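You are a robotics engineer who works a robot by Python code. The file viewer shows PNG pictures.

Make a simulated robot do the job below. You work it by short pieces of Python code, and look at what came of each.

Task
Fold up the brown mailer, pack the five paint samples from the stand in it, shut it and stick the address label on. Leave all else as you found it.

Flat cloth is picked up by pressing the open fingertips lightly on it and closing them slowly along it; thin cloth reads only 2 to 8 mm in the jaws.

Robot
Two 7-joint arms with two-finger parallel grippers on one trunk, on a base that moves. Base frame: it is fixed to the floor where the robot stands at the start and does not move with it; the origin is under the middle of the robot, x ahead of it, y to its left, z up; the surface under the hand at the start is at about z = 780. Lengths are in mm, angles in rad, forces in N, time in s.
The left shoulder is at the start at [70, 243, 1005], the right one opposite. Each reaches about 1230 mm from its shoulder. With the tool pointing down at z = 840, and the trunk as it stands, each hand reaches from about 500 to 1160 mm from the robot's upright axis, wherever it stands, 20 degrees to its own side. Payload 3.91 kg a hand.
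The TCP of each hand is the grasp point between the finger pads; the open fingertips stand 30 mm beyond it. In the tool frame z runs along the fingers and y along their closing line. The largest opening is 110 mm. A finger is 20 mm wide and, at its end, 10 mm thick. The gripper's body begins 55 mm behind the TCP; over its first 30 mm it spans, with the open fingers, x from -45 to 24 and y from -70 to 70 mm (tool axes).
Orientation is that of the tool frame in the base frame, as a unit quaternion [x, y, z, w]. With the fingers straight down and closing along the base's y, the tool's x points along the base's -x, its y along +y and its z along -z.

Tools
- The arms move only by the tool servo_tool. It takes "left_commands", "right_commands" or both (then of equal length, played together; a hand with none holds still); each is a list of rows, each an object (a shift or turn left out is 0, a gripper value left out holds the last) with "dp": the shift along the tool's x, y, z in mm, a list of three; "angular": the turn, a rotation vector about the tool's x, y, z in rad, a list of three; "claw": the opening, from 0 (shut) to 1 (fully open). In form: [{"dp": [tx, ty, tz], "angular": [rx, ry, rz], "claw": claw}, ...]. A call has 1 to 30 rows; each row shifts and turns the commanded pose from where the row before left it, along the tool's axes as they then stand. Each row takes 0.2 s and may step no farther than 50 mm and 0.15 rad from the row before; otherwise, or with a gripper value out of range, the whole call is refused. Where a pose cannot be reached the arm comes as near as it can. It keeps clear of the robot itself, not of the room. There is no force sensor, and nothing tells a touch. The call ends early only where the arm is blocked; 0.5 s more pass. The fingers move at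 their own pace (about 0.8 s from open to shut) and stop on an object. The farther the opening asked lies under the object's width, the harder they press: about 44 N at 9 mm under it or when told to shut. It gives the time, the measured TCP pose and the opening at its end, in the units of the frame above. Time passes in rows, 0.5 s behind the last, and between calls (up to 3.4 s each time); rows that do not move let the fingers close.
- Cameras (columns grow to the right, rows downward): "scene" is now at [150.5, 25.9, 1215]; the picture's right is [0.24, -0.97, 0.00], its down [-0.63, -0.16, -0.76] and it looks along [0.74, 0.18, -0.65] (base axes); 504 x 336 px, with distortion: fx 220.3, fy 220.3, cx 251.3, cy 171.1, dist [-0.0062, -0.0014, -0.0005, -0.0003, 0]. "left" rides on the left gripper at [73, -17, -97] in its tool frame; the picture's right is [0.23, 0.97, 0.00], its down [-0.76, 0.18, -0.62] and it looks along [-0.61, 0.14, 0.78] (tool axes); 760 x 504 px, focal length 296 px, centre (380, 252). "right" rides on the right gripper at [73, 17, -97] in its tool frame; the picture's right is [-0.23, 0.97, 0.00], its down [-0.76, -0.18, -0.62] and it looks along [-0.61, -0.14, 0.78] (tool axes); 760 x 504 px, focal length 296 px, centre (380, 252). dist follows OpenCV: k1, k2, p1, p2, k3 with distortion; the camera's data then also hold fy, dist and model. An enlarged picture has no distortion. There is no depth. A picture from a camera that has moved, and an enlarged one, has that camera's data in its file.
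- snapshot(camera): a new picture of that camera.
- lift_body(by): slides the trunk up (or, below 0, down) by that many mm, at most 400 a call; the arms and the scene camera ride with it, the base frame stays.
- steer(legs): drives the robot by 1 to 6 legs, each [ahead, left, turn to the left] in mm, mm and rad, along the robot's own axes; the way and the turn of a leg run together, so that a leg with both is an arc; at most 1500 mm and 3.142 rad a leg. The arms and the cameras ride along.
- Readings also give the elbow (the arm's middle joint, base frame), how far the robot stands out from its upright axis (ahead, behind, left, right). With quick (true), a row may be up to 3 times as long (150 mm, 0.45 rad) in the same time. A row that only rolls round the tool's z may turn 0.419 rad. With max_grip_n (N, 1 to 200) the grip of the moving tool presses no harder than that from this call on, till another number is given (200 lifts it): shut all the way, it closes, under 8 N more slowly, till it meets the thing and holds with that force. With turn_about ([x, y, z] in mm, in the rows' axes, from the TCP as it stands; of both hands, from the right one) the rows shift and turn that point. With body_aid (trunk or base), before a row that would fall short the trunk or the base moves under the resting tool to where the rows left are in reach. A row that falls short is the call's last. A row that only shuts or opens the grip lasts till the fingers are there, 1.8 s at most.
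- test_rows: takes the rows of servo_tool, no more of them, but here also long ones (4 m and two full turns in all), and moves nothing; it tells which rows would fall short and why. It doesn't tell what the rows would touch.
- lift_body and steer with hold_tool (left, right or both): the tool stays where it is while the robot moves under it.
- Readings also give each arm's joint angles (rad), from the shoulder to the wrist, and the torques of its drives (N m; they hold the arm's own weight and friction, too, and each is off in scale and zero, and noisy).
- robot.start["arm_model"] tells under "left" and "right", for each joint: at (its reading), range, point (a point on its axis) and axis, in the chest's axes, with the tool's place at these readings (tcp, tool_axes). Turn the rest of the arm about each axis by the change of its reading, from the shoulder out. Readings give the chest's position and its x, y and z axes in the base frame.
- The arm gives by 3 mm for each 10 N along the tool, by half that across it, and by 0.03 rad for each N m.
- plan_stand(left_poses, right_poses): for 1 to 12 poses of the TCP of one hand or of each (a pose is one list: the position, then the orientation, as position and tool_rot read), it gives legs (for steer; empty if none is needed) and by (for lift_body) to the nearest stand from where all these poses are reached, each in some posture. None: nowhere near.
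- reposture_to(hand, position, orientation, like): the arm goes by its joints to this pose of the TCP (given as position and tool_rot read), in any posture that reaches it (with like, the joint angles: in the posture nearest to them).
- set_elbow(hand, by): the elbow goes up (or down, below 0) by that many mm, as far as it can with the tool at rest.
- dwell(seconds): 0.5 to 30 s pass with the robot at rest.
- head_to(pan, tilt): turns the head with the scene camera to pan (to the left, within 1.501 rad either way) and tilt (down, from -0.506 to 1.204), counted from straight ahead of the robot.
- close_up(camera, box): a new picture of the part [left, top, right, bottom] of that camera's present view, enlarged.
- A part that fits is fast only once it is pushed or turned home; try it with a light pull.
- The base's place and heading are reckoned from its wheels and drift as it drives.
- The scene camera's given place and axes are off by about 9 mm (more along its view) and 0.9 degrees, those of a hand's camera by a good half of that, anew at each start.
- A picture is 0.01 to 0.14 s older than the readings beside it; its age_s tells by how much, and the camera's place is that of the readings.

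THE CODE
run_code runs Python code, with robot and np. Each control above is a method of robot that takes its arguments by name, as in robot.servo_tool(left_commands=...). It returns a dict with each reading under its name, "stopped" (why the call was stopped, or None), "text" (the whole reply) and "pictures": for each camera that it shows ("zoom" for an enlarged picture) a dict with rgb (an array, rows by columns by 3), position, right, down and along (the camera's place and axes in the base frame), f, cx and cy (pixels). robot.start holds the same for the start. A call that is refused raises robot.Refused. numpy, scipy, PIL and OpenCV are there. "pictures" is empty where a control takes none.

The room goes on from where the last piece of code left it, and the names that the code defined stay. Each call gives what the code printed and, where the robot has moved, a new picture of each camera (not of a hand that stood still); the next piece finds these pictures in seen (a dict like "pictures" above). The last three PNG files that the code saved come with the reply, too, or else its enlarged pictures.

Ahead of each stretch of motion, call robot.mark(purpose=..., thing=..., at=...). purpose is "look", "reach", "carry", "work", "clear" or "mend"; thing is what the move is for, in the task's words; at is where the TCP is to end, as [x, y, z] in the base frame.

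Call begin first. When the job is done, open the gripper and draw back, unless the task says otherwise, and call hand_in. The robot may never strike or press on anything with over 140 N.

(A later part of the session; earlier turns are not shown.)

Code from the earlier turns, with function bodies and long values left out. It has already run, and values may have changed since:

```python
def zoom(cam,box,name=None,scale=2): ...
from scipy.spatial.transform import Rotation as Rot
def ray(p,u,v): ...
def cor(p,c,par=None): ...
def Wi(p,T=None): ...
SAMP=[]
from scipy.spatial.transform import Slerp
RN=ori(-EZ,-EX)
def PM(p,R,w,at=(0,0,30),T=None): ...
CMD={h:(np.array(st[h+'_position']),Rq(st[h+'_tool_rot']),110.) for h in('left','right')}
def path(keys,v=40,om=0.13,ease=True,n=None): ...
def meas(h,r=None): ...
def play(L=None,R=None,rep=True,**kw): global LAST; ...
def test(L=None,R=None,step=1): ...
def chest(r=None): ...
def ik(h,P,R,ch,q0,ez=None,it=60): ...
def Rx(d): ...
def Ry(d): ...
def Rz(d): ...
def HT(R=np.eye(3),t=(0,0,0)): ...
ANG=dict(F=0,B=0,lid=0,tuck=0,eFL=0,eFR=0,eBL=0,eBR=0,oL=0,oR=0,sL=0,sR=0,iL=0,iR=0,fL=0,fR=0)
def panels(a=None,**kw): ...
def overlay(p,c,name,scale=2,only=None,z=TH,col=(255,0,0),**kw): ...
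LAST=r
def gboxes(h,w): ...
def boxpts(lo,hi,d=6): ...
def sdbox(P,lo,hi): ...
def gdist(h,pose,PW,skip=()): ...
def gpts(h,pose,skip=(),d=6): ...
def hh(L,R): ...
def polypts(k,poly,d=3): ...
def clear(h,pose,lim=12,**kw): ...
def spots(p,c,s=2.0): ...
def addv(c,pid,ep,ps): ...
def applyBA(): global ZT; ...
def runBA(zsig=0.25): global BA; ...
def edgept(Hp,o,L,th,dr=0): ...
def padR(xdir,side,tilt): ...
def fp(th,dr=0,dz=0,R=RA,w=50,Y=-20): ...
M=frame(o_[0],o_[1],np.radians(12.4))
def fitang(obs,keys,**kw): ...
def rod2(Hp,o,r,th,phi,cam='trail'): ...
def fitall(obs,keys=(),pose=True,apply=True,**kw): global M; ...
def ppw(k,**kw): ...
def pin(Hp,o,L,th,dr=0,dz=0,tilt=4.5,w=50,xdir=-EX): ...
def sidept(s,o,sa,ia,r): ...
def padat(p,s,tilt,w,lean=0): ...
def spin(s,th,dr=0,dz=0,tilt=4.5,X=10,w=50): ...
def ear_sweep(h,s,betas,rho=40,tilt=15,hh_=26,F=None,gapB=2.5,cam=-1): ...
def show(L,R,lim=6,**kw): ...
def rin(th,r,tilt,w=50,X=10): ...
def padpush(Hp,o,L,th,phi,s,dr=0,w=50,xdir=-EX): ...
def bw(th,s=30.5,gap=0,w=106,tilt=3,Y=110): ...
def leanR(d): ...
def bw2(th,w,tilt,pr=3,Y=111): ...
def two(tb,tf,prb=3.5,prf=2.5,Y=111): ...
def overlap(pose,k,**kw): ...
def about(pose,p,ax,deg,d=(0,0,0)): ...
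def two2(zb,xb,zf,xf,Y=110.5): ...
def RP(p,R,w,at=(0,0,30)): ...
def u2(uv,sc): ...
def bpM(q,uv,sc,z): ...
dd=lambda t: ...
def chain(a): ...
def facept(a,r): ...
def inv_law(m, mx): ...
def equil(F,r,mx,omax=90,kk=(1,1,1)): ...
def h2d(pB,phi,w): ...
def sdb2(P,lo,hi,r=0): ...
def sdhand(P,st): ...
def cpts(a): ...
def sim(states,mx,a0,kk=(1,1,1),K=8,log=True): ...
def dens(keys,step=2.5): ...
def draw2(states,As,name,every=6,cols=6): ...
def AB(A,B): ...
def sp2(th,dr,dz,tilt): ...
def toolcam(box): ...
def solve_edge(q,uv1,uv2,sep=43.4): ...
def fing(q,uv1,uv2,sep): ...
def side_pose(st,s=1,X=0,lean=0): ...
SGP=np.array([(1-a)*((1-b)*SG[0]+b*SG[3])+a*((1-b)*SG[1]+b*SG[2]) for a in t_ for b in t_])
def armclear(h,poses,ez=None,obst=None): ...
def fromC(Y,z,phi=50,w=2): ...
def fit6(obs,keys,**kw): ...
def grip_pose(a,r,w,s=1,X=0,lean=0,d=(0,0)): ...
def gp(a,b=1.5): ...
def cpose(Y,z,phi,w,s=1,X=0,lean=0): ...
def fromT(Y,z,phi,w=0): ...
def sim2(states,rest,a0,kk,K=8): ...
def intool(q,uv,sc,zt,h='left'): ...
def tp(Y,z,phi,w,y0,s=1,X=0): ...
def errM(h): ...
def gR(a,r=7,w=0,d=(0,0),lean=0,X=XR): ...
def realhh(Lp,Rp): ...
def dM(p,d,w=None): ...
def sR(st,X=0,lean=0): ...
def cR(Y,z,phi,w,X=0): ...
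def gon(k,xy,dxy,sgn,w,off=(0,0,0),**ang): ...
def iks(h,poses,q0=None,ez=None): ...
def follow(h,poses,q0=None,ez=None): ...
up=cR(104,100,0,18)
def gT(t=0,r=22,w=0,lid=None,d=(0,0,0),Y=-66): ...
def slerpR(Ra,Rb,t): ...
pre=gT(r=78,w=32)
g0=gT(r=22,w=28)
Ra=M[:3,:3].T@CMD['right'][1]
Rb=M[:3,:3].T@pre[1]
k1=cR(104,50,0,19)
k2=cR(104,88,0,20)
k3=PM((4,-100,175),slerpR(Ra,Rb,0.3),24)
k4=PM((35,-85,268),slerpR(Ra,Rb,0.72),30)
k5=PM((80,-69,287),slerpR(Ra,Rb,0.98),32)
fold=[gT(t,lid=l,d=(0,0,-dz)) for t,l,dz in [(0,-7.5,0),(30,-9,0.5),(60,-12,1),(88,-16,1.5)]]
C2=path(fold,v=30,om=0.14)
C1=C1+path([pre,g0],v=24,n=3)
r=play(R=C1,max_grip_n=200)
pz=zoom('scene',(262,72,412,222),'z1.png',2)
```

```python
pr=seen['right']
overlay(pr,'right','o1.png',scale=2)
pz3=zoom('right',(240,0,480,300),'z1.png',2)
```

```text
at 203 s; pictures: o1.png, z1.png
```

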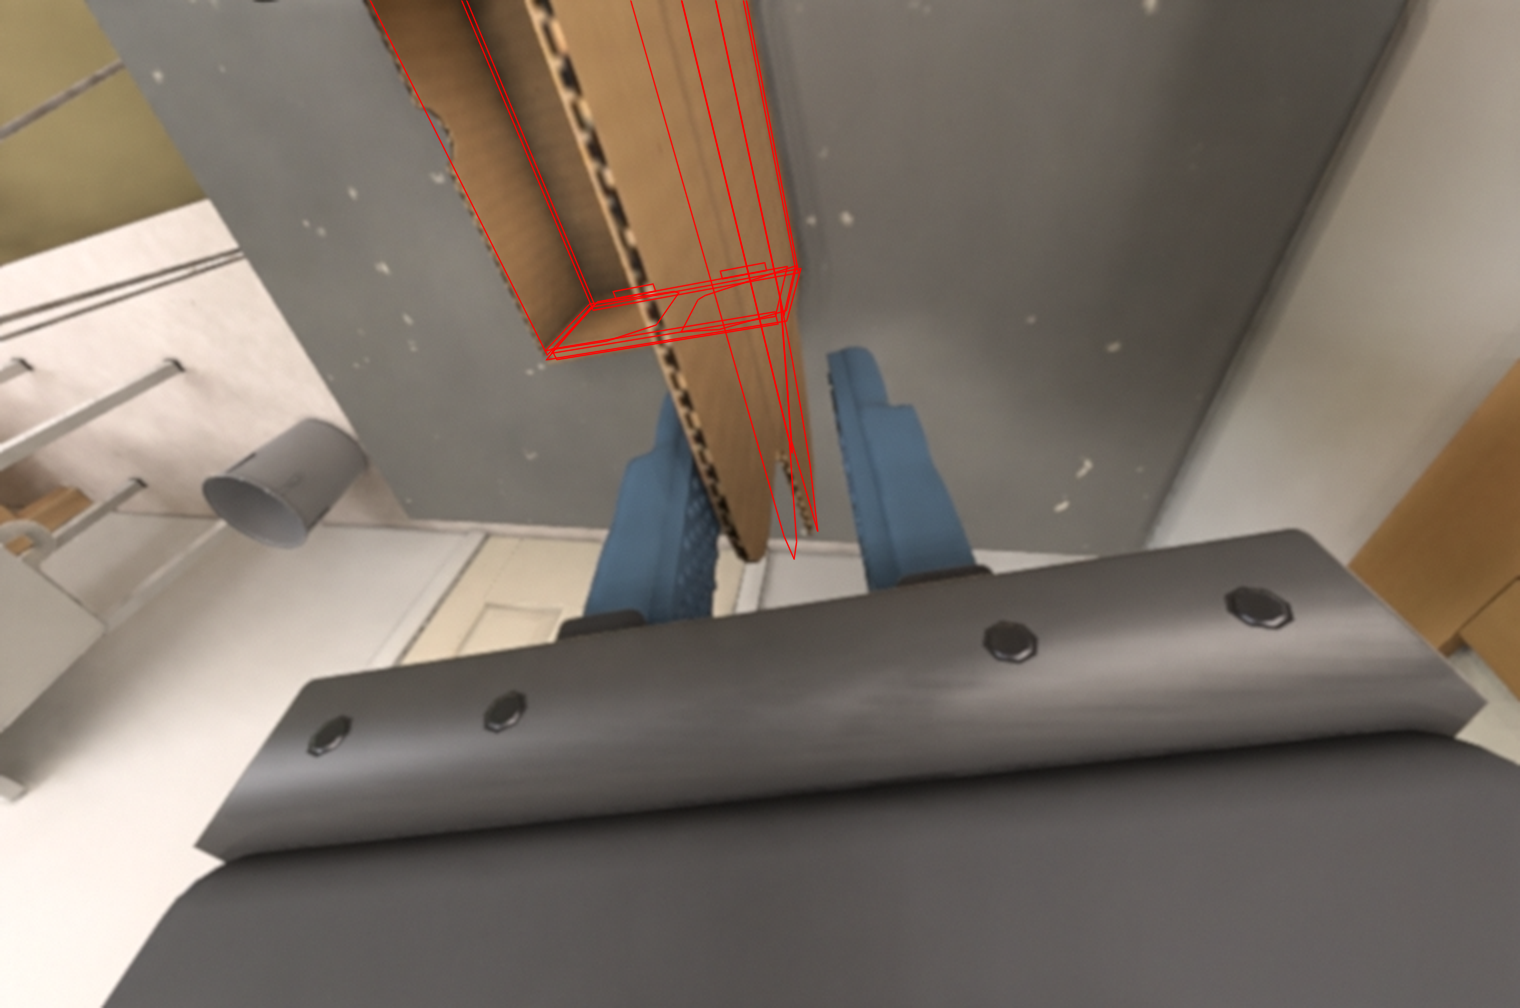

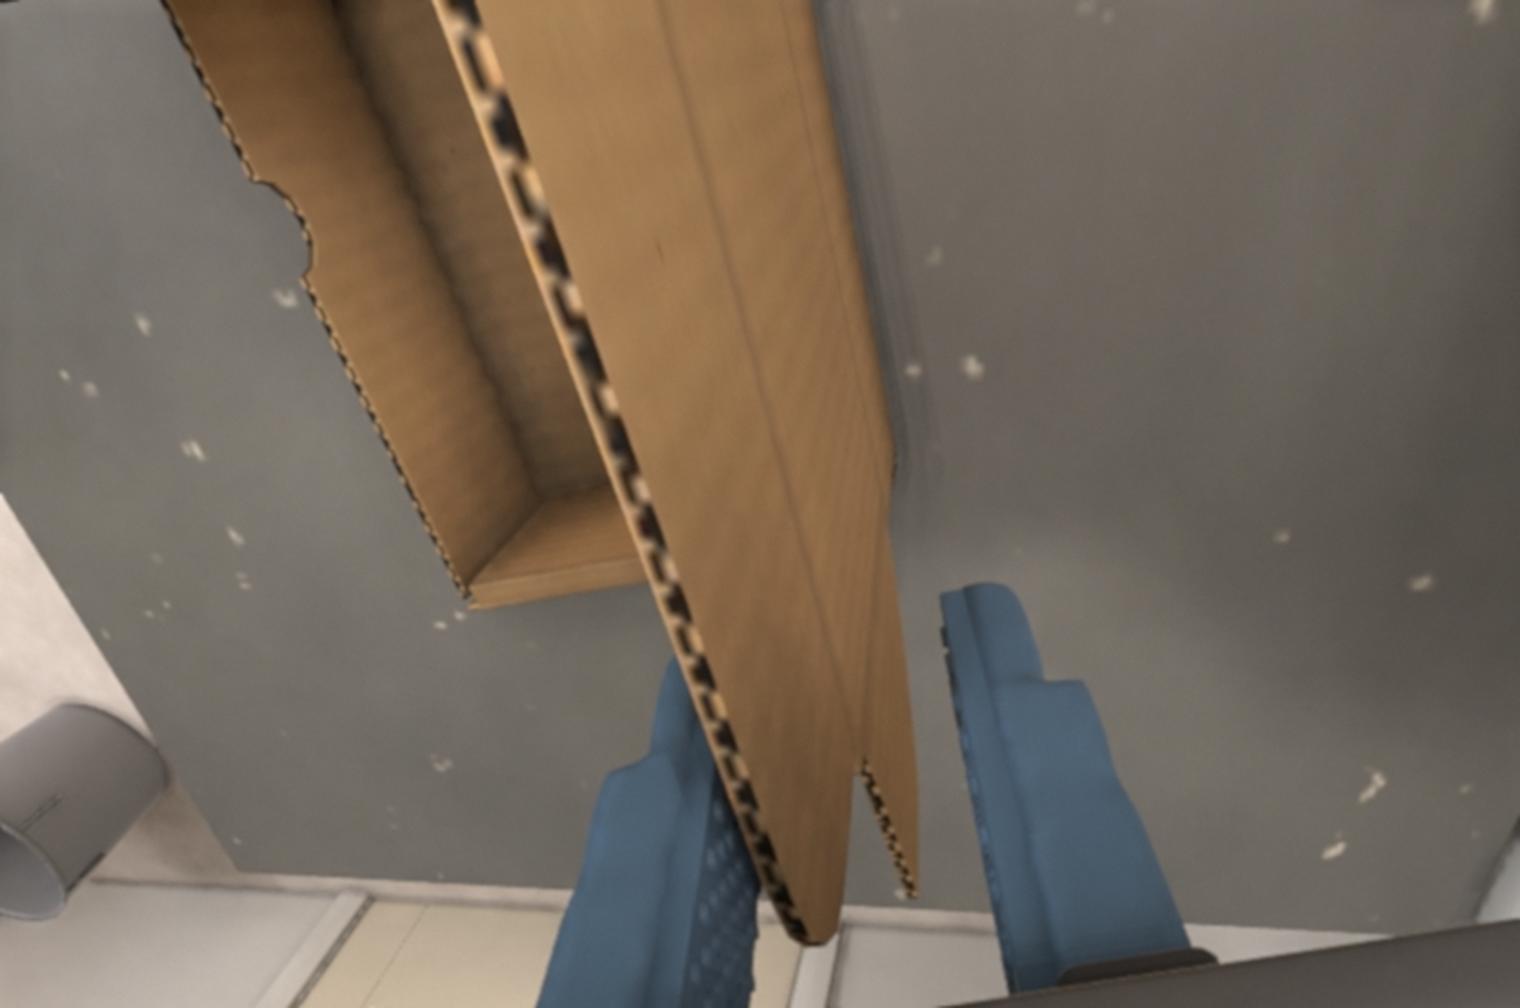

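```python
obs=[(pz3,'right','fR',(256,-97.5,1.4),(866,763),2),(pz3,'right','fR',(236,-156,1.4),(913,895),2),
(pz3,'right','F',(-134.5,-105.5,1.4),(466,594),2),
(pz,'scene','fR',(236,-156,2.8),(686,280),2),(pz,'scene','fL',(236,156,2.8),(226,243),2),(pz,'scene','lid',(263,97.5,2.8),(313,213),2),(pz,'scene','lid',(263,-97.5,2.8),(607,234),2),
(pz,'scene','base',(-68,-109.7,0),(579,601),2),(pz,'scene','base',(-68,109.7,0),(259,562),2),(pz,'scene','F',(-134.5,-105.5,0),(603,534),2)]
fitall(obs,keys=('lid','fR','fL'),apply=False)
# tuck's top edge: intersect rays of both cameras with lines along Y
q=cor(pz3,'right'); s_=cor(pz,'scene')
def plane_of(q,a,b,sc):
    a=u2(a,sc); b=u2(b,sc); n=np.cross(ray(q,*a),ray(q,*b)); n=n/np.linalg.norm(n); return M[:3,:3].T@n, Wi(q['position'])
def lineY(pls,Y):
    A=np.array([[n[0],n[2]] for n,o in pls]); b=np.array([n@o-n[1]*Y for n,o in pls]); return np.linalg.lstsq(A,b,rcond=None)[0]
for Y in (-60,0):
    print('tuck top',lineY([plane_of(q,(457,0),(790,915),2),plane_of(s_,(370,127),(555,138),2)],Y))
    print('tuck hinge',lineY([plane_of(q,(660,0),(850,715),2),plane_of(s_,(325,214),(600,233),2)],Y))
T=panels()['tuck'][0]; print(T@np.array([325,0,1.4,1]),T@np.array([263,0,1.4,1]))
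```

```text
shift [ 2.28  0.2  -0.2 ] {'lid': -4.9, 'fR': 0.6, 'fL': 1.1} res [ 0.3 -4.   0.4 -0.4  0.9 -0.   1.4  0.5 -0.4 -0.  -0.1 -0.3  1.   1.  -0.5  1.1 -2.2  0.3  1.1 -0.8]
M [877.2 -82. ] 16.51
tuck top [ 88.45941851 259.5979563 ]
tuck hinge [ 84.76424689 197.94138284]
tuck top [ 88.08922996 259.46172146]
tuck hinge [ 84.34874136 197.71471454]
[ 99.54607417   0.         257.34694651   1.        ] [ 89.5192227    0.         196.16310674   1.        ]
at 203 s; pictures: none, as the robot has not moved
```

```python
M=M@HT(Rz(-0.1),(1.5,0.1,0)); ANG.update(lid=-4.7,tuck=3)
T=panels()['tuck'][0]; print(T@np.array([325,0,1.4,1]),T@np.array([263,0,1.4,1]))
def gT(t=0,r=21,w=0,lid=None,d=(0,0,0),Y=-66):
    kw=dict(tuck=t)
    if lid is not None: kw['lid']=lid
    return dM(gon('tuck',(263+r,Y),(-1,0),-1,w,off=(0.5,0.5,0),**kw),d)
fold=[gT(t,lid=l,d=(0,0,dz)) for t,l,dz in [(3,-4.7,0.5),(30,-6,0.3),(60,-10,0),(88,-15,-0.5)]]
C2=[gT(3,w=12,d=(1.5,0,0.5)),fold[0]]+path(fold,v=30,om=0.13)
test(None,C2)
robot.mark(purpose='work',thing='tuck flap of the mailer',at=[float(x) for x in C2[-1][0]])
r=play(R=C2)
pz=zoom('scene',(262,72,412,222),'z1.png',2)
```

```text
[ 86.93982709   0.         258.92756829   1.        ] [ 83.18113614   0.         197.0416067    1.        ]
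n 14 step 1 every row is in reach
left tipM [ 22.3 104.8  29.2] err(M) [ 1.4 -0.4  4.3] rot [-1.6 -0.3  0.4] w 8.9 elbow [ 584.  441. 1115.] q [ 1.61  0.6  -1.88  2.13  0.73 -1.43  1.77]
right tipM [ 85.2 -64.6 202.8] err(M) [-0.4  1.5  4. ] rot [ 0.1 -0.3  0.8] w 2.2 elbow [ 733. -620. 1299.] q [ 2.07  0.66 -2.26  2.19 -2.87  1.16  0.44]
at 206 s; pictures: scene, right, z1.png
```

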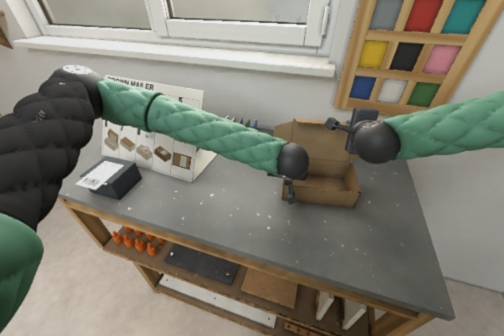

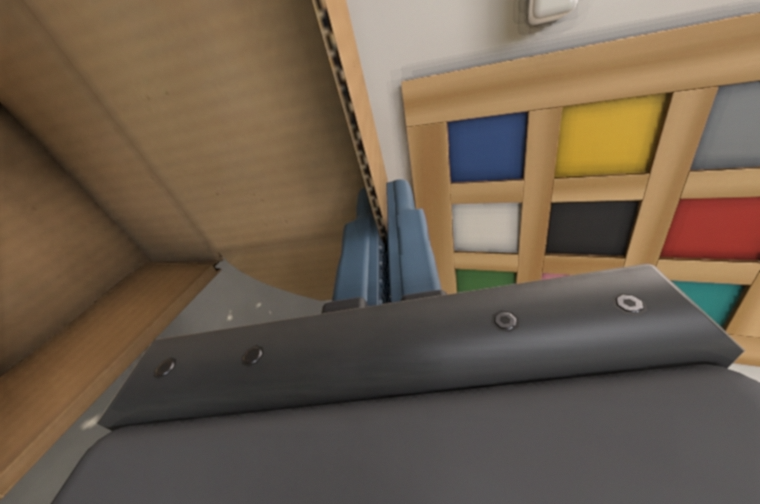

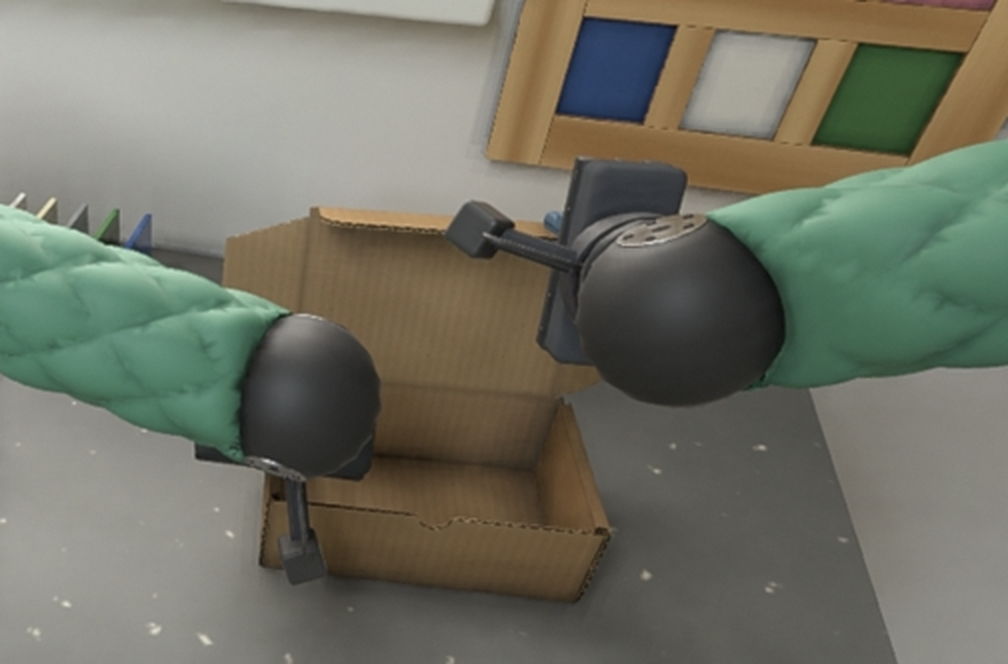

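```python
print(np.round(SAMP,1)); 
ys=np.radians(7.6); RS=Rz(7.6)@RN
def pick(i,dz=0,w=20,depth=15,dx=0):
    p=np.array(SAMP[i],float)+Rz(7.6)@np.array([55+dx,0,0]); p[2]=863-depth+dz
    return (p-RS[:,2]*30,RS,float(w))
PHI=22
RPL=Ry(-PHI)@Rz(90)@RN
print(RPL.round(2))
def place(xp=58.5,z0=2.8,d=(0,0,0),w=0,Y=8,r=59):
    u=-RPL[:,2]; n=np.array([np.cos(np.radians(PHI)),0,np.sin(np.radians(PHI))])
    return PM(np.array([xp,Y,z0])+u*r+n*2.8+np.array(d),RPL,w)
for ez in (1115,1200,1260,1320,1370):
    print('ez',ez)
    for i,o in enumerate(armclear('left',[CMD['left'],place(),pick(0,80),pick(0),pick(2),pick(4),pick(4,80)],ez=ez)): print('  ',o)
```

```text
[[[ 952.2  340.5  788.3]
  [ 952.2  340.5  862.5]
  [1061.3  355.6  862.5]]

 [[ 956.2  308.8  788.3]
  [ 956.3  308.6  862.6]
  [1065.4  323.6  862.6]]

 [[ 960.3  277.   788.3]
  [ 960.3  276.7  862.9]
  [1068.1  291.   862.9]]

 [[ 965.   245.   788.3]
  [ 965.   245.3  862.8]
  [1072.8  259.3  862.8]]

 [[ 969.7  213.3  788.3]
  [ 969.6  213.7  862.4]
  [1078.9  228.1  862.4]]]
[[-0.   -0.93  0.37]
 [-1.    0.    0.  ]
 [-0.   -0.37 -0.93]]
ez 1115
Traceback (most recent call last):
  File "code170", line 14, in <module>
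    for i,o in enumerate(armclear('left',[CMD['left'],place(),pick(0,80),pick(0),pick(2),pick(4),pick(4,80)],ez=ez)): print('  ',o)
                         ~~~~~~~~^^^^^^^^^^^^^^^^^^^^^^^^^^^^^^^^^^^^^^^^^^^^^^^^^^^^^^^^^^^^^^^^^^^^^^^^^^^^^^^^^^
  File "code105", line 10, in armclear
    q,e,pts=ik(h,p[0],p[1],ch,q,ez=ez)
            ~~^^^^^^^^^^^^^^^^^^^^^^^^
  File "code16", line 17, in ik
    e=np.r_[P-p,300*Rot.from_matrix(R@r.T).as_rotvec()]
      ~~~~~^^^^^^^^^^^^^^^^^^^^^^^^^^^^^^^^^^^^^^^^^^^^
ValueError: all the input arrays must have same number of dimensions, but the array at index 0 has 2 dimension(s) and the array at index 1 has 1 dimension(s)
at 206 s; pictures: none, as the robot has not moved
```

```python
SC=[(np.array(s[1])+np.array(s[2]))/2 for s in SAMP]   # top-edge centres, 0 = leftmost
def pick(i,dz=0,w=20,depth=15,d=(0,0,0)):
    p=SC[i]+Rz(7.6)@np.array(d,float)+np.array([0,0,dz-depth])
    return (p-RS[:,2]*30,RS,float(w))
for ez in (1115,1200,1260,1320,1370):
    print('ez',ez)
    for i,o in enumerate(armclear('left',[CMD['left'],pick(4,80),pick(4),pick(2),pick(0),pick(0,80),place()],ez=ez)): print('  ',o)
```

```text
ez 1115
   (155, 249.2, 0.0, [590.0, 435.0, 1115.0], [1.61, 0.59, -1.9, 2.12, 0.73, -1.43, 1.75])
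   (39, 120.7, 0.0, [579.0, 447.0, 1115.0], [1.58, 0.63, -1.51, 1.37, 1.57, -1.64, 0.68])
   (-9, 107.0, 0.0, [580.0, 446.0, 1115.0], [1.59, 0.62, -1.69, 1.37, 1.61, -1.47, 0.68])
   (-15, 66.8, 0.0, [553.0, 472.0, 1115.0], [1.6, 0.69, -1.69, 1.36, 1.61, -1.47, 0.6])
   (-17, 41.9, 0.0, [530.0, 493.0, 1115.0], [1.6, 0.75, -1.69, 1.32, 1.62, -1.47, 0.5])
   (40, 32.6, 0.0, [529.0, 494.0, 1115.0], [1.58, 0.75, -1.51, 1.32, 1.56, -1.64, 0.5])
   (140, 336.5, 0.0, [640.0, 369.0, 1115.0], [1.6, 0.44, -1.72, 1.88, 1.16, -1.42, 3.16])
ez 1200
   (177, 249.2, 0.0, [605.0, 404.0, 1200.0], [1.8, 0.52, -2.11, 2.12, 0.8, -1.3, 1.89])
   (69, 120.7, 0.0, [576.0, 438.0, 1200.0], [1.79, 0.61, -1.86, 1.37, 1.78, -1.45, 0.66])
   (18, 107.0, 0.0, [587.0, 426.0, 1200.0], [1.8, 0.57, -2.04, 1.37, 1.84, -1.28, 0.65])
   (8, 66.8, 0.0, [562.0, 453.0, 1200.0], [1.81, 0.64, -2.06, 1.36, 1.84, -1.28, 0.56])
   (6, 41.9, 0.0, [541.0, 473.0, 1200.0], [1.82, 0.69, -2.09, 1.32, 1.86, -1.28, 0.47])
   (63, 32.6, 0.0, [528.0, 484.0, 1200.0], [1.82, 0.73, -1.91, 1.32, 1.79, -1.45, 0.48])
   (171, 336.5, 0.0, [643.0, 349.0, 1200.0], [1.78, 0.4, -1.94, 1.88, 1.27, -1.25, 3.22])
ez 1260
   (197, 249.2, 0.0, [614.0, 369.0, 1260.0], [1.92, 0.44, -2.26, 2.12, 0.84, -1.19, 1.99])
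   (89, 120.7, 0.0, [577.0, 416.0, 1260.0], [1.93, 0.55, -2.11, 1.37, 1.95, -1.32, 0.62])
   (40, 107.0, 0.0, [596.0, 394.0, 1260.0], [1.94, 0.49, -2.29, 1.37, 2.03, -1.14, 0.59])
   (23, 66.8, 0.0, [573.0, 421.0, 1260.0], [1.95, 0.56, -2.32, 1.36, 2.04, -1.14, 0.51])
   (21, 41.9, 0.0, [554.0, 441.0, 1260.0], [1.96, 0.6, -2.37, 1.32, 2.07, -1.14, 0.41])
   (77, 32.6, 0.0, [533.0, 462.0, 1260.0], [1.97, 0.67, -2.19, 1.32, 1.97, -1.31, 0.44])
   (200, 336.5, 0.0, [643.0, 322.0, 1260.0], [1.9, 0.34, -2.09, 1.88, 1.34, -1.11, 3.26])
ez 1320
   (222, 249.2, 0.0, [620.0, 319.0, 1320.0], [2.04, 0.33, -2.4, 2.12, 0.86, -1.07, 2.11])
   (107, 120.7, 0.0, [581.0, 377.0, 1320.0], [2.07, 0.46, -2.36, 1.37, 2.16, -1.18, 0.54])
   (63, 107.0, 0.0, [608.0, 338.0, 1320.0], [2.06, 0.37, -2.56, 1.37, 2.3, -0.99, 0.47])
   (38, 66.8, 0.0, [590.0, 366.0, 1320.0], [2.07, 0.42, -2.6, 1.36, 2.31, -0.99, 0.39])
   (33, 41.9, 0.0, [576.0, 384.0, 1320.0], [2.08, 0.46, -2.67, 1.32, 2.36, -0.99, 0.28])
   (90, 32.6, 0.0, [543.0, 422.0, 1320.0], [2.1, 0.56, -2.47, 1.32, 2.19, -1.17, 0.36])
   (236, 336.5, 0.0, [639.0, 281.0, 1320.0], [2.03, 0.26, -2.24, 1.88, 1.42, -0.96, 3.29])
ez 1370
   (248, 249.2, 0.0, [621.0, 260.0, 1370.0], [2.14, 0.22, -2.53, 2.12, 0.88, -0.95, 2.24])
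   (122, 120.7, 0.0, [588.0, 325.0, 1370.0], [2.16, 0.35, -2.6, 1.37, 2.4, -1.05, 0.42])
   (86, 107.0, 0.0, [627.0, 248.0, 1370.0], [2.15, 0.17, -2.87, 1.37, 2.71, -0.85, 0.24])
   (54, 66.8, 0.0, [615.0, 274.0, 1370.0], [2.16, 0.22, -2.92, 1.36, 2.74, -0.85, 0.14])
   (45, 41.9, 0.0, [615.0, 275.0, 1370.0], [2.16, 0.21, -3.05, 1.32, 2.89, -0.85, -0.03])
   (98, 32.6, 0.0, [559.0, 367.0, 1370.0], [2.19, 0.43, -2.73, 1.32, 2.46, -1.05, 0.23])
   (269, 336.5, 0.0, [632.0, 233.0, 1370.0], [2.13, 0.17, -2.37, 1.88, 1.51, -0.82, 3.31])
at 206 s; pictures: none, as the robot has not moved
```

```python
RPL=Ry(-PHI)@Rz(-90)@RN
def armclear2(h,poses,ez,dtr=0,q0=None):
    q=np.array(LAST[h+'_joint angles'] if q0 is None else q0); cp,cR=chest(); ch=(cp+np.array([0,0,dtr]),cR); out=[]
    for p in poses:
        q,e,pts=ik(h,p[0],p[1],ch,q,ez=ez)
        t=np.linspace(0,1,40)[:,None]; fa=pts[3]+(pts[5]-pts[3])*t
        d=np.linalg.norm(fa[:,None]-SGP[None],axis=2).min()-58
        out.append((round(float(d)),gdist(h,p,SGP)[0],round(float(e),1),np.round(pts[3]).tolist(),np.round(q,2).tolist()))
    return out
for dtr,ez in ((0,1270),(100,1215),(100,1300),(100,1370),(200,1315),(200,1400)):
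    print('trunk',dtr,'ez',ez)
    for i,o in enumerate(armclear2('left',[pick(4,80),pick(4),pick(2),pick(0),place()],ez,dtr)): print('  ',o)
print(LAST['text'])
pl=robot.snapshot(camera='left')['pictures']['left']
pz=zoom('left',(460,235,620,365),'z1.png',2)
```

```text
trunk 0 ez 1270
   (91, 120.7, 0.0, [578.0, 411.0, 1270.0], [1.96, 0.54, -2.15, 1.37, 1.98, -1.29, 0.61])
   (43, 107.0, 0.0, [598.0, 386.0, 1270.0], [1.96, 0.48, -2.33, 1.37, 2.07, -1.12, 0.57])
   (25, 66.8, 0.0, [575.0, 414.0, 1270.0], [1.97, 0.54, -2.37, 1.36, 2.08, -1.12, 0.49])
   (22, 41.9, 0.0, [557.0, 434.0, 1270.0], [1.99, 0.59, -2.42, 1.32, 2.11, -1.12, 0.39])
   (206, 292.0, 0.0, [642.0, 316.0, 1270.0], [1.92, 0.33, -2.11, 1.88, 1.35, -1.09, 0.13])
trunk 100 ez 1215
   (73, 120.7, 0.0, [581.0, 444.0, 1215.0], [1.6, 0.62, -1.73, 1.36, 1.62, -1.43, 0.67])
   (23, 107.0, 0.0, [594.0, 430.0, 1215.0], [1.61, 0.58, -1.92, 1.33, 1.69, -1.26, 0.66])
   (12, 66.8, 0.0, [568.0, 458.0, 1215.0], [1.61, 0.65, -1.92, 1.32, 1.69, -1.26, 0.58])
   (10, 41.9, 0.0, [547.0, 478.0, 1215.0], [1.62, 0.7, -1.93, 1.28, 1.7, -1.26, 0.49])
   (172, 292.0, 0.0, [653.0, 347.0, 1215.0], [1.61, 0.39, -1.93, 1.84, 1.1, -1.24, 0.11])
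trunk 100 ez 1300
   (99, 120.7, 0.0, [592.0, 421.0, 1300.0], [1.8, 0.56, -2.08, 1.36, 1.86, -1.24, 0.64])
   (51, 107.0, 0.0, [615.0, 391.0, 1300.0], [1.81, 0.48, -2.28, 1.33, 1.96, -1.06, 0.6])
   (33, 66.8, 0.0, [592.0, 420.0, 1300.0], [1.82, 0.55, -2.31, 1.32, 1.97, -1.06, 0.52])
   (30, 41.9, 0.0, [573.0, 441.0, 1300.0], [1.83, 0.6, -2.34, 1.28, 2.0, -1.06, 0.42])
   (211, 292.0, 0.0, [665.0, 308.0, 1300.0], [1.79, 0.31, -2.15, 1.84, 1.2, -1.05, 0.2])
trunk 100 ez 1370
   (119, 120.7, 0.0, [604.0, 377.0, 1370.0], [1.96, 0.45, -2.38, 1.36, 2.1, -1.07, 0.56])
   (77, 107.0, 0.0, [639.0, 322.0, 1370.0], [1.95, 0.32, -2.62, 1.33, 2.32, -0.87, 0.46])
   (50, 66.8, 0.0, [621.0, 352.0, 1370.0], [1.96, 0.38, -2.66, 1.32, 2.33, -0.87, 0.37])
   (45, 41.9, 0.0, [609.0, 371.0, 1370.0], [1.97, 0.42, -2.72, 1.28, 2.4, -0.87, 0.25])
   (253, 292.0, 0.0, [670.0, 254.0, 1370.0], [1.93, 0.2, -2.33, 1.84, 1.29, -0.88, 0.27])
trunk 200 ez 1315
   (103, 120.7, 0.0, [599.0, 424.0, 1315.0], [1.62, 0.56, -1.97, 1.32, 1.71, -1.22, 0.66])
   (56, 107.0, 0.0, [624.0, 392.0, 1315.0], [1.63, 0.48, -2.18, 1.25, 1.83, -1.03, 0.62])
   (37, 66.8, 0.0, [601.0, 421.0, 1315.0], [1.63, 0.55, -2.19, 1.24, 1.84, -1.03, 0.54])
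   (34, 41.9, 0.0, [582.0, 443.0, 1315.0], [1.63, 0.6, -2.21, 1.2, 1.87, -1.03, 0.43])
   (215, 292.0, 0.0, [676.0, 303.0, 1315.0], [1.62, 0.29, -2.16, 1.76, 1.06, -1.04, 0.23])
trunk 200 ez 1400
   (125, 120.7, 0.0, [623.0, 380.0, 1400.0], [1.81, 0.45, -2.34, 1.32, 2.0, -1.01, 0.59])
   (85, 107.0, 0.0, [662.0, 314.0, 1400.0], [1.81, 0.3, -2.62, 1.25, 2.28, -0.79, 0.46])
   (57, 66.8, 0.0, [645.0, 346.0, 1400.0], [1.81, 0.36, -2.65, 1.24, 2.3, -0.79, 0.37])
   (51, 41.9, 0.0, [633.0, 365.0, 1400.0], [1.82, 0.4, -2.71, 1.2, 2.38, -0.79, 0.25])
   (264, 292.0, 0.0, [694.0, 235.0, 1400.0], [1.79, 0.15, -2.39, 1.76, 1.16, -0.83, 0.36])
t: 206.3
left_position: [852.0, 19.2, 832.1]
left_tool_rot: [-0.129, 0.93, 0.063, 0.339]
left_width: 8.9
left_joint angles: [1.614, 0.597, -1.885, 2.131, 0.726, -1.433, 1.773]
left_joint torques: [56.88, -0.36, 6.22, 2.42, 1.0, -0.48, -0.74]
left_elbow: [584.1, 441.2, 1114.8]
right_position: [951.4, -127.8, 992.3]
right_tool_rot: [0.482, 0.653, 0.471, 0.347]
right_width: 2.2
right_joint angles: [2.07, 0.656, -2.264, 2.194, -2.873, 1.159, 0.44]
right_joint torques: [23.09, -7.94, 10.88, 4.47, 0.42, 0.91, -0.58]
right_elbow: [733.0, -620.3, 1299.2]
right joints allow a turn about the tool's z of: [2.793, -3.491]
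trunk travel left (down, up): [-551.0, 389.0]
robot x, y, heading: [161.0, -171.7, 0.199]
stands out: [818.0, 270.0, 605.0, 645.0]
chest position: [169.9, -172.5, 1107.1]
chest axes: [[0.9803, 0.1974, -0.0084], [-0.1974, 0.9803, -0.0002], [0.0082, 0.0018, 1.0]]
head pan, tilt: [0.246, 0.7]
at 206 s; pictures: z1.png
```

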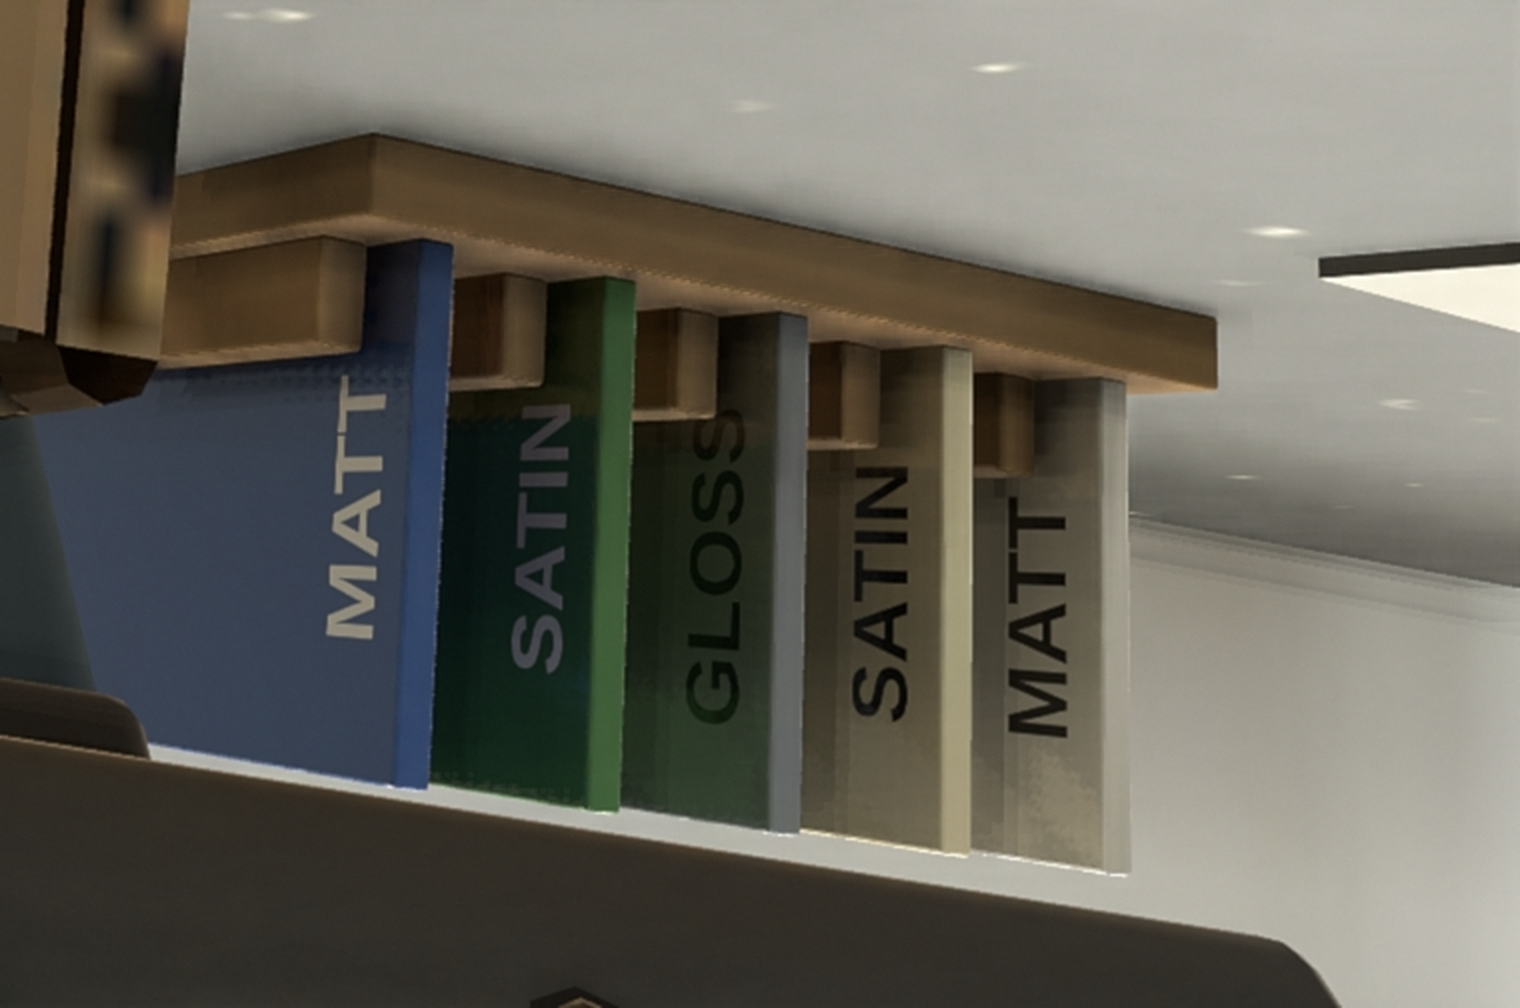

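```python
Pm,Rm,wm=meas('left')
for dz in (0,-4,-8): print(dz,clear('left',(Pm+np.array([0,0,dz]),Rm,9.3),lim=9,tuck=40))
Rl=M[:3,:3].T@Rm; print(Rl.round(3)); print((M[:3,:3].T@CMD['left'][1]).round(3)); print(Wi(CMD['left'][0]+30*CMD['left'][1][:,2]),CMD['left'][2])
# right: back to the tuck's rest, open, slide off, stand by to the right
d1=[CMD['right'],gT(66,lid=-10,w=0,d=(0,0,2)),gT(44,lid=-6,w=0,d=(0,0,2))]
D1=path(d1,v=30,om=0.145)
d2=[gT(44,lid=-6,w=0,d=(0,0,2)),gT(42,lid=-6,w=26,r=24,d=(0,0,2)),gT(38,lid=-6,w=30,r=55,Y=-90,d=(0,0,2)),gT(30,lid=-6,w=30,r=70,Y=-135,d=(0,0,2))]
show(None,D1+path(d2,v=35),tuck=40,lid=-6,lim=6)
pz=zoom('left',(380,215,520,310),'z1.png',2)
```

```text
0 {'eFL': (1.7, 'g+'), 'eBL': (1.7, 'g+'), 'oL': (-1.7, 'g+'), 'sL': (-0.7, 'g+'), 'iL': (0.6, 'f-')}
-4 {'eFL': (1.5, 'g+'), 'eBL': (1.6, 'g+'), 'oL': (-1.8, 'g+'), 'sL': (-0.8, 'g+'), 'iL': (0.6, 'f-')}
-8 {'eFL': (1.3, 'g+'), 'eBL': (1.5, 'g+'), 'oL': (-1.9, 'g+'), 'sL': (-1.2, 'rail'), 'iL': (-0.4, 'rail')}
[[-0.763 -0.     0.647]
 [ 0.019  1.     0.023]
 [-0.647  0.03  -0.762]]
[[-0.766  0.007  0.643]
 [ 0.042  0.998  0.04 ]
 [-0.642  0.058 -0.765]]
[ 20.79335931 105.68982655  24.84823   ] 0.0
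r [ 83. -66. 202.] w0 {'lid': (3.3, 'f-'), 'tuck': (-4.4, 'f+')}   hh (40.6, 'wr')
r [ 80. -66. 206.] w0 {'tuck': (-4.8, 'f+')}   hh (58.9, 'wr')
r [ 77. -66. 210.] w0 {'tuck': (-4.7, 'f+')}   hh (64.3, 'wr')
r [ 75. -66. 213.] w0 {'tuck': (-6.7, 'g+')}   hh (75.6, 'wr')
r [ 74. -66. 215.] w0 {'tuck': (-7.2, 'g+')}   hh (90.7, 'wr')
r [ 73. -66. 216.] w0 {'tuck': (-4.9, 'g+')}   hh (98.5, 'wr')
r [ 73. -66. 217.] w15 {'tuck': (3.5, 'g+')}   hh (101.7, 'wr')
r [ 67. -73. 228.] w28 {}   hh (117.2, 'wr')
r [ 56. -95. 249.] w30 {}   hh (142.3, 'wr')
r [  56. -122.  260.] w30 {}   hh (173.3, 'wr')
r [  59. -135.  263.] w30 {}   hh (189.0, 'wr')
at 206 s; pictures: z1.png
```

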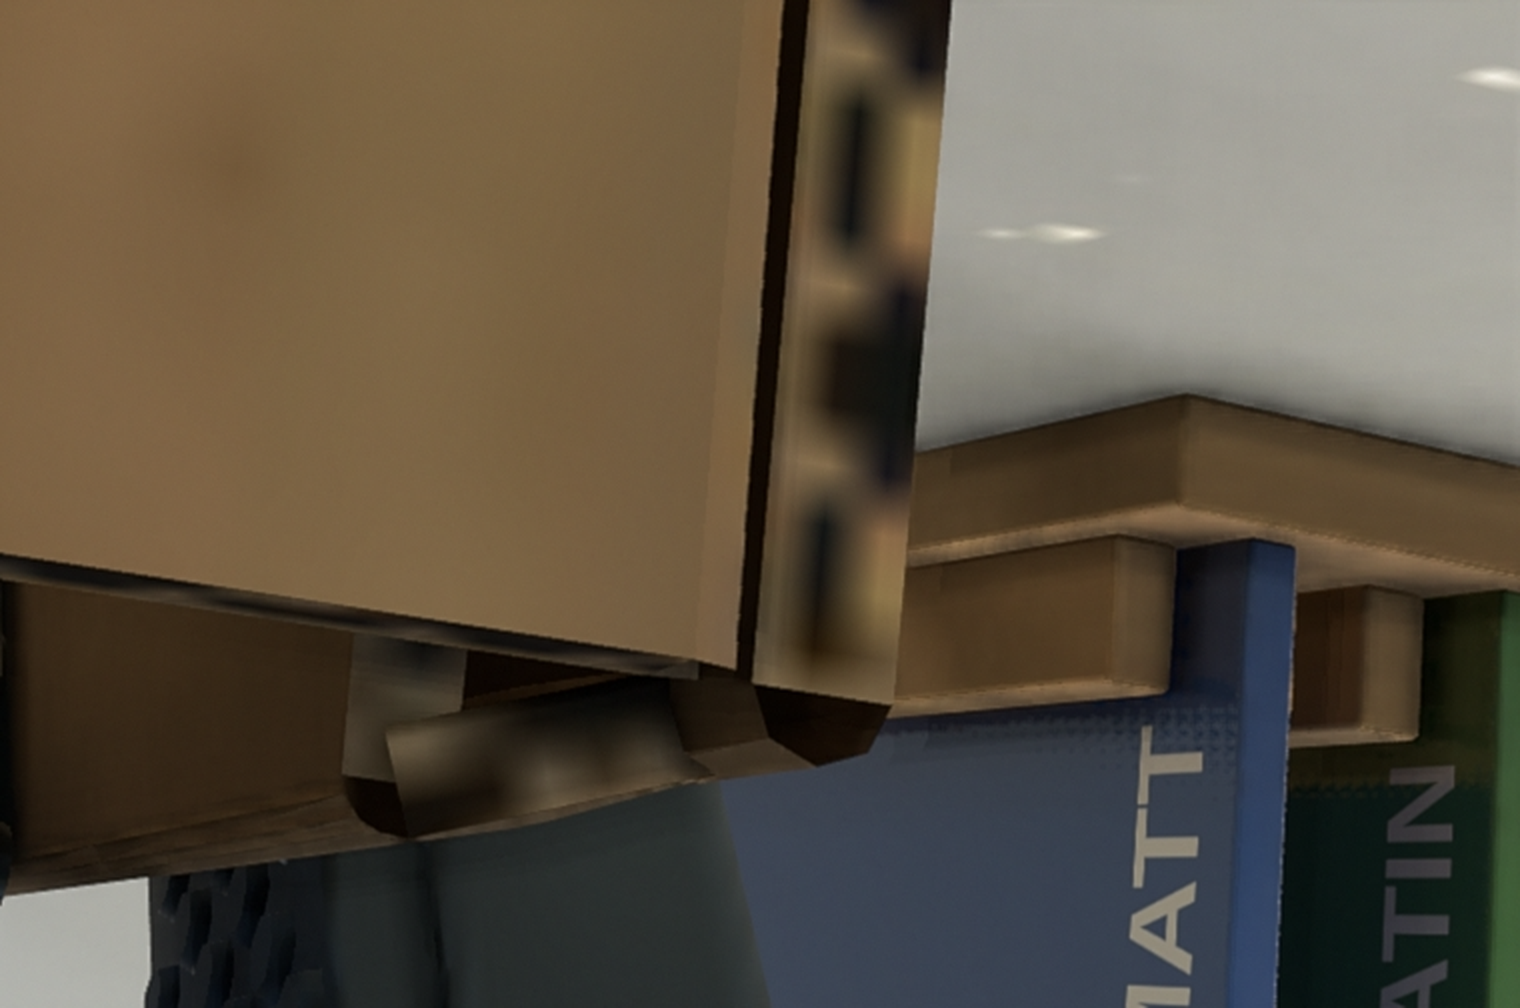

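```python
RL40=Ry(-40)@RN
def lw(z,w=0,Y=105.4,X=21.5): return PM((X,Y,z),RL40,w)
Rr=D1+path(d2,v=35)
Lr=path([CMD['left'],lw(19),lw(8)],v=3,n=6)
robot.mark(purpose='work',thing='left side wall of the mailer',at=[float(x) for x in Lr[-1][0]])
r=play(L=Lr,R=Rr,max_grip_n=20)
pz=zoom('left',(380,215,520,330),'z1.png',2)
```

```text
left tipM [ 21.5 104.   19.3] err(M) [ 0.2 -1.6 11.5] rot [0.3 0.6 0.3] w 9.1 elbow [ 579.  443. 1108.] q [ 1.6   0.61 -1.88  2.13  0.73 -1.41  1.78]
right tipM [  60.7 -134.2  263. ] err(M) [ 1.5  1.2 -0.5] rot [ 0.1 -0.1  0.3] w 30.3 elbow [ 684. -666. 1345.] q [ 2.22  0.75 -2.11  1.94 -1.5   1.13 -0.53]
at 210 s; pictures: scene, right, left, z1.png
```

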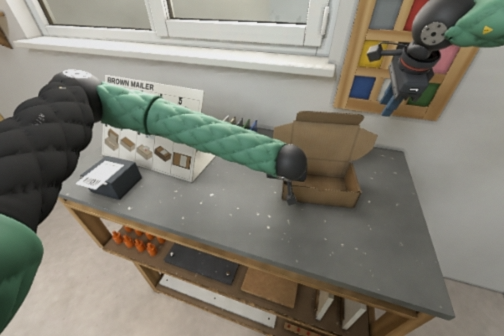

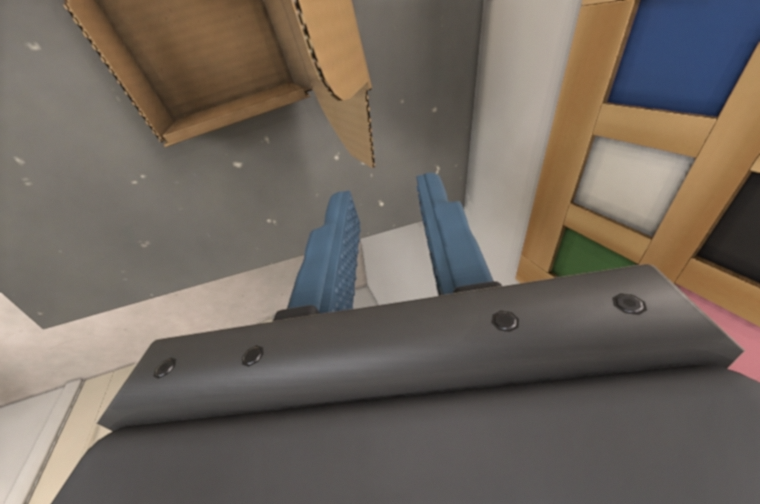

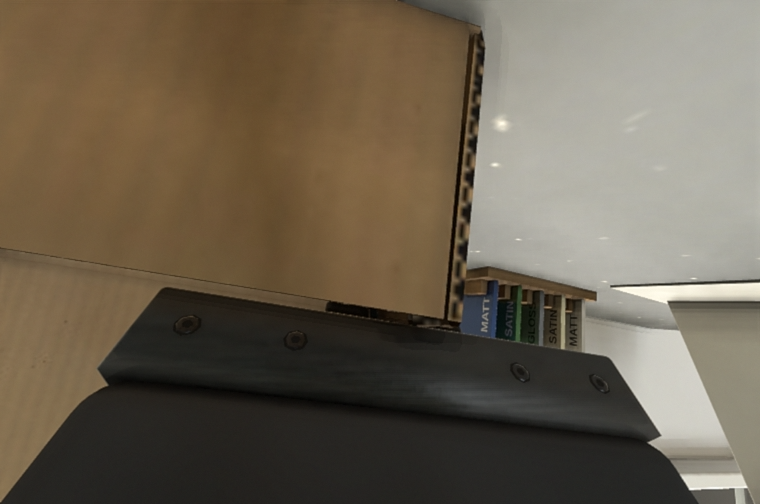

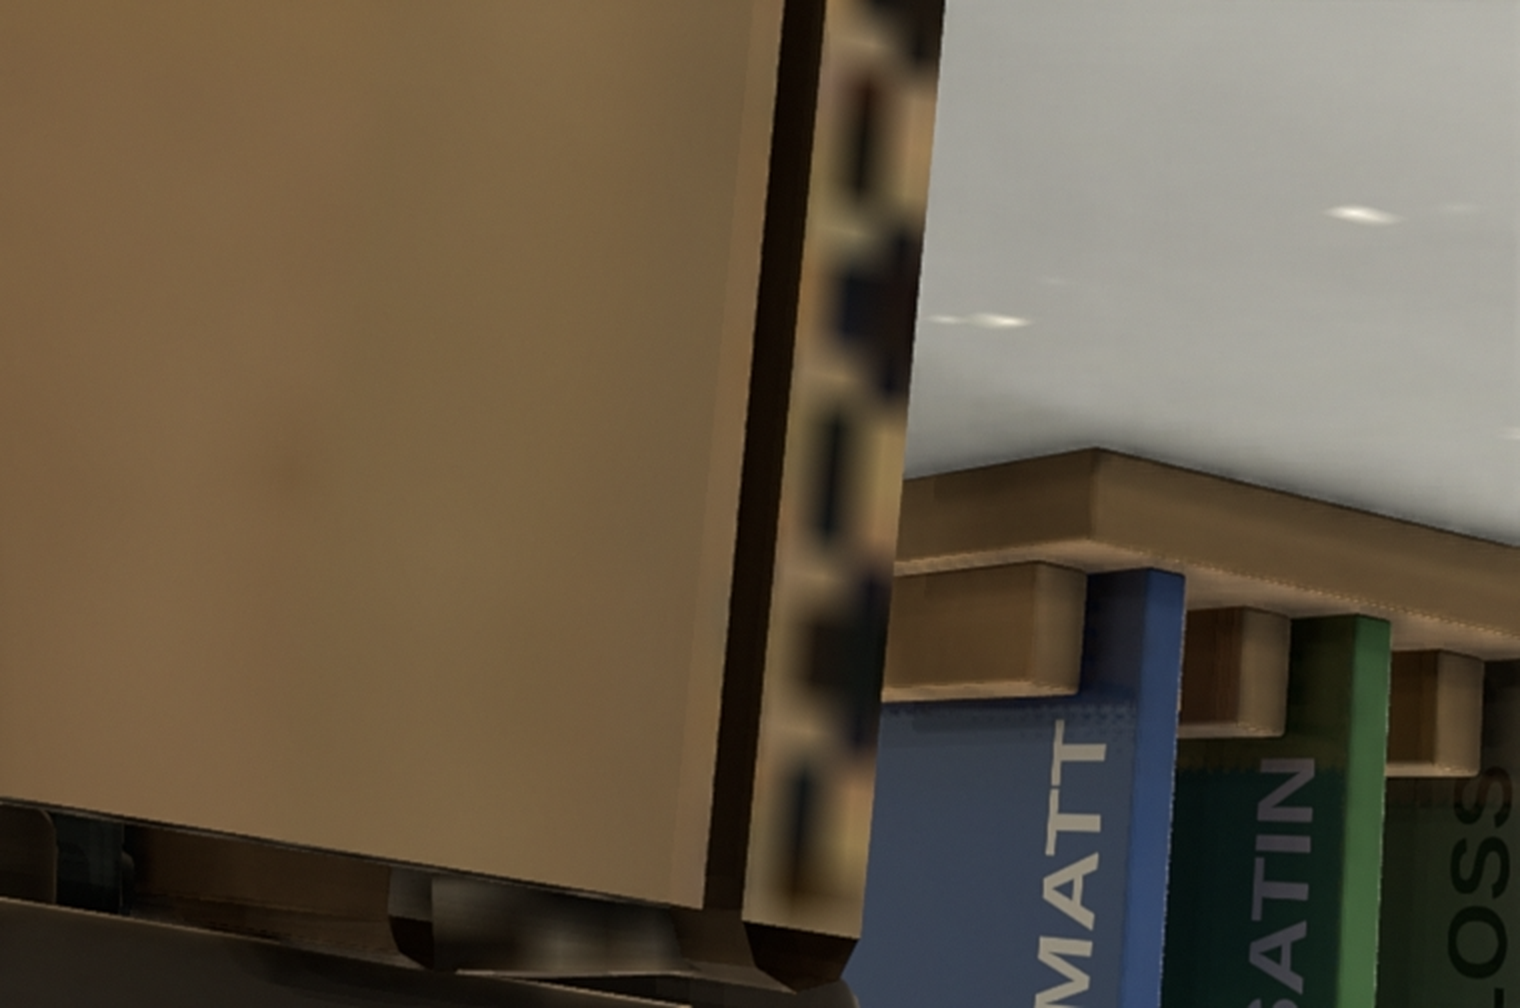

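```python
robot.mark(purpose='clear',thing='left side wall of the mailer',at=[float(x) for x in lw(40,22)[0]])
r=play(L=[lw(8,20,Y=104.6),lw(14,22,Y=104.6),lw(26,22,Y=104.6),lw(36,22,Y=104.6)])
pz=zoom('left',(370,170,520,300),'z1.png',2)
```

```text
left tipM [ 23.  102.8  36. ] err(M) [ 1.5 -1.7  0. ] rot [ 0.   0.1 -0.3] w 22.2 elbow [ 578.  445. 1112.] q [ 1.61  0.61 -1.86  2.14  0.74 -1.42  1.77]
right tipM [  61.6 -134.1  263.6] err(M) [2.5 1.3 0.1] rot [ 0.1 -0.1  0.3] w 30.3 elbow [ 683. -670. 1348.] q [ 2.22  0.75 -2.11  1.94 -1.5   1.13 -0.53]
at 211 s; pictures: scene, left, z1.png
```

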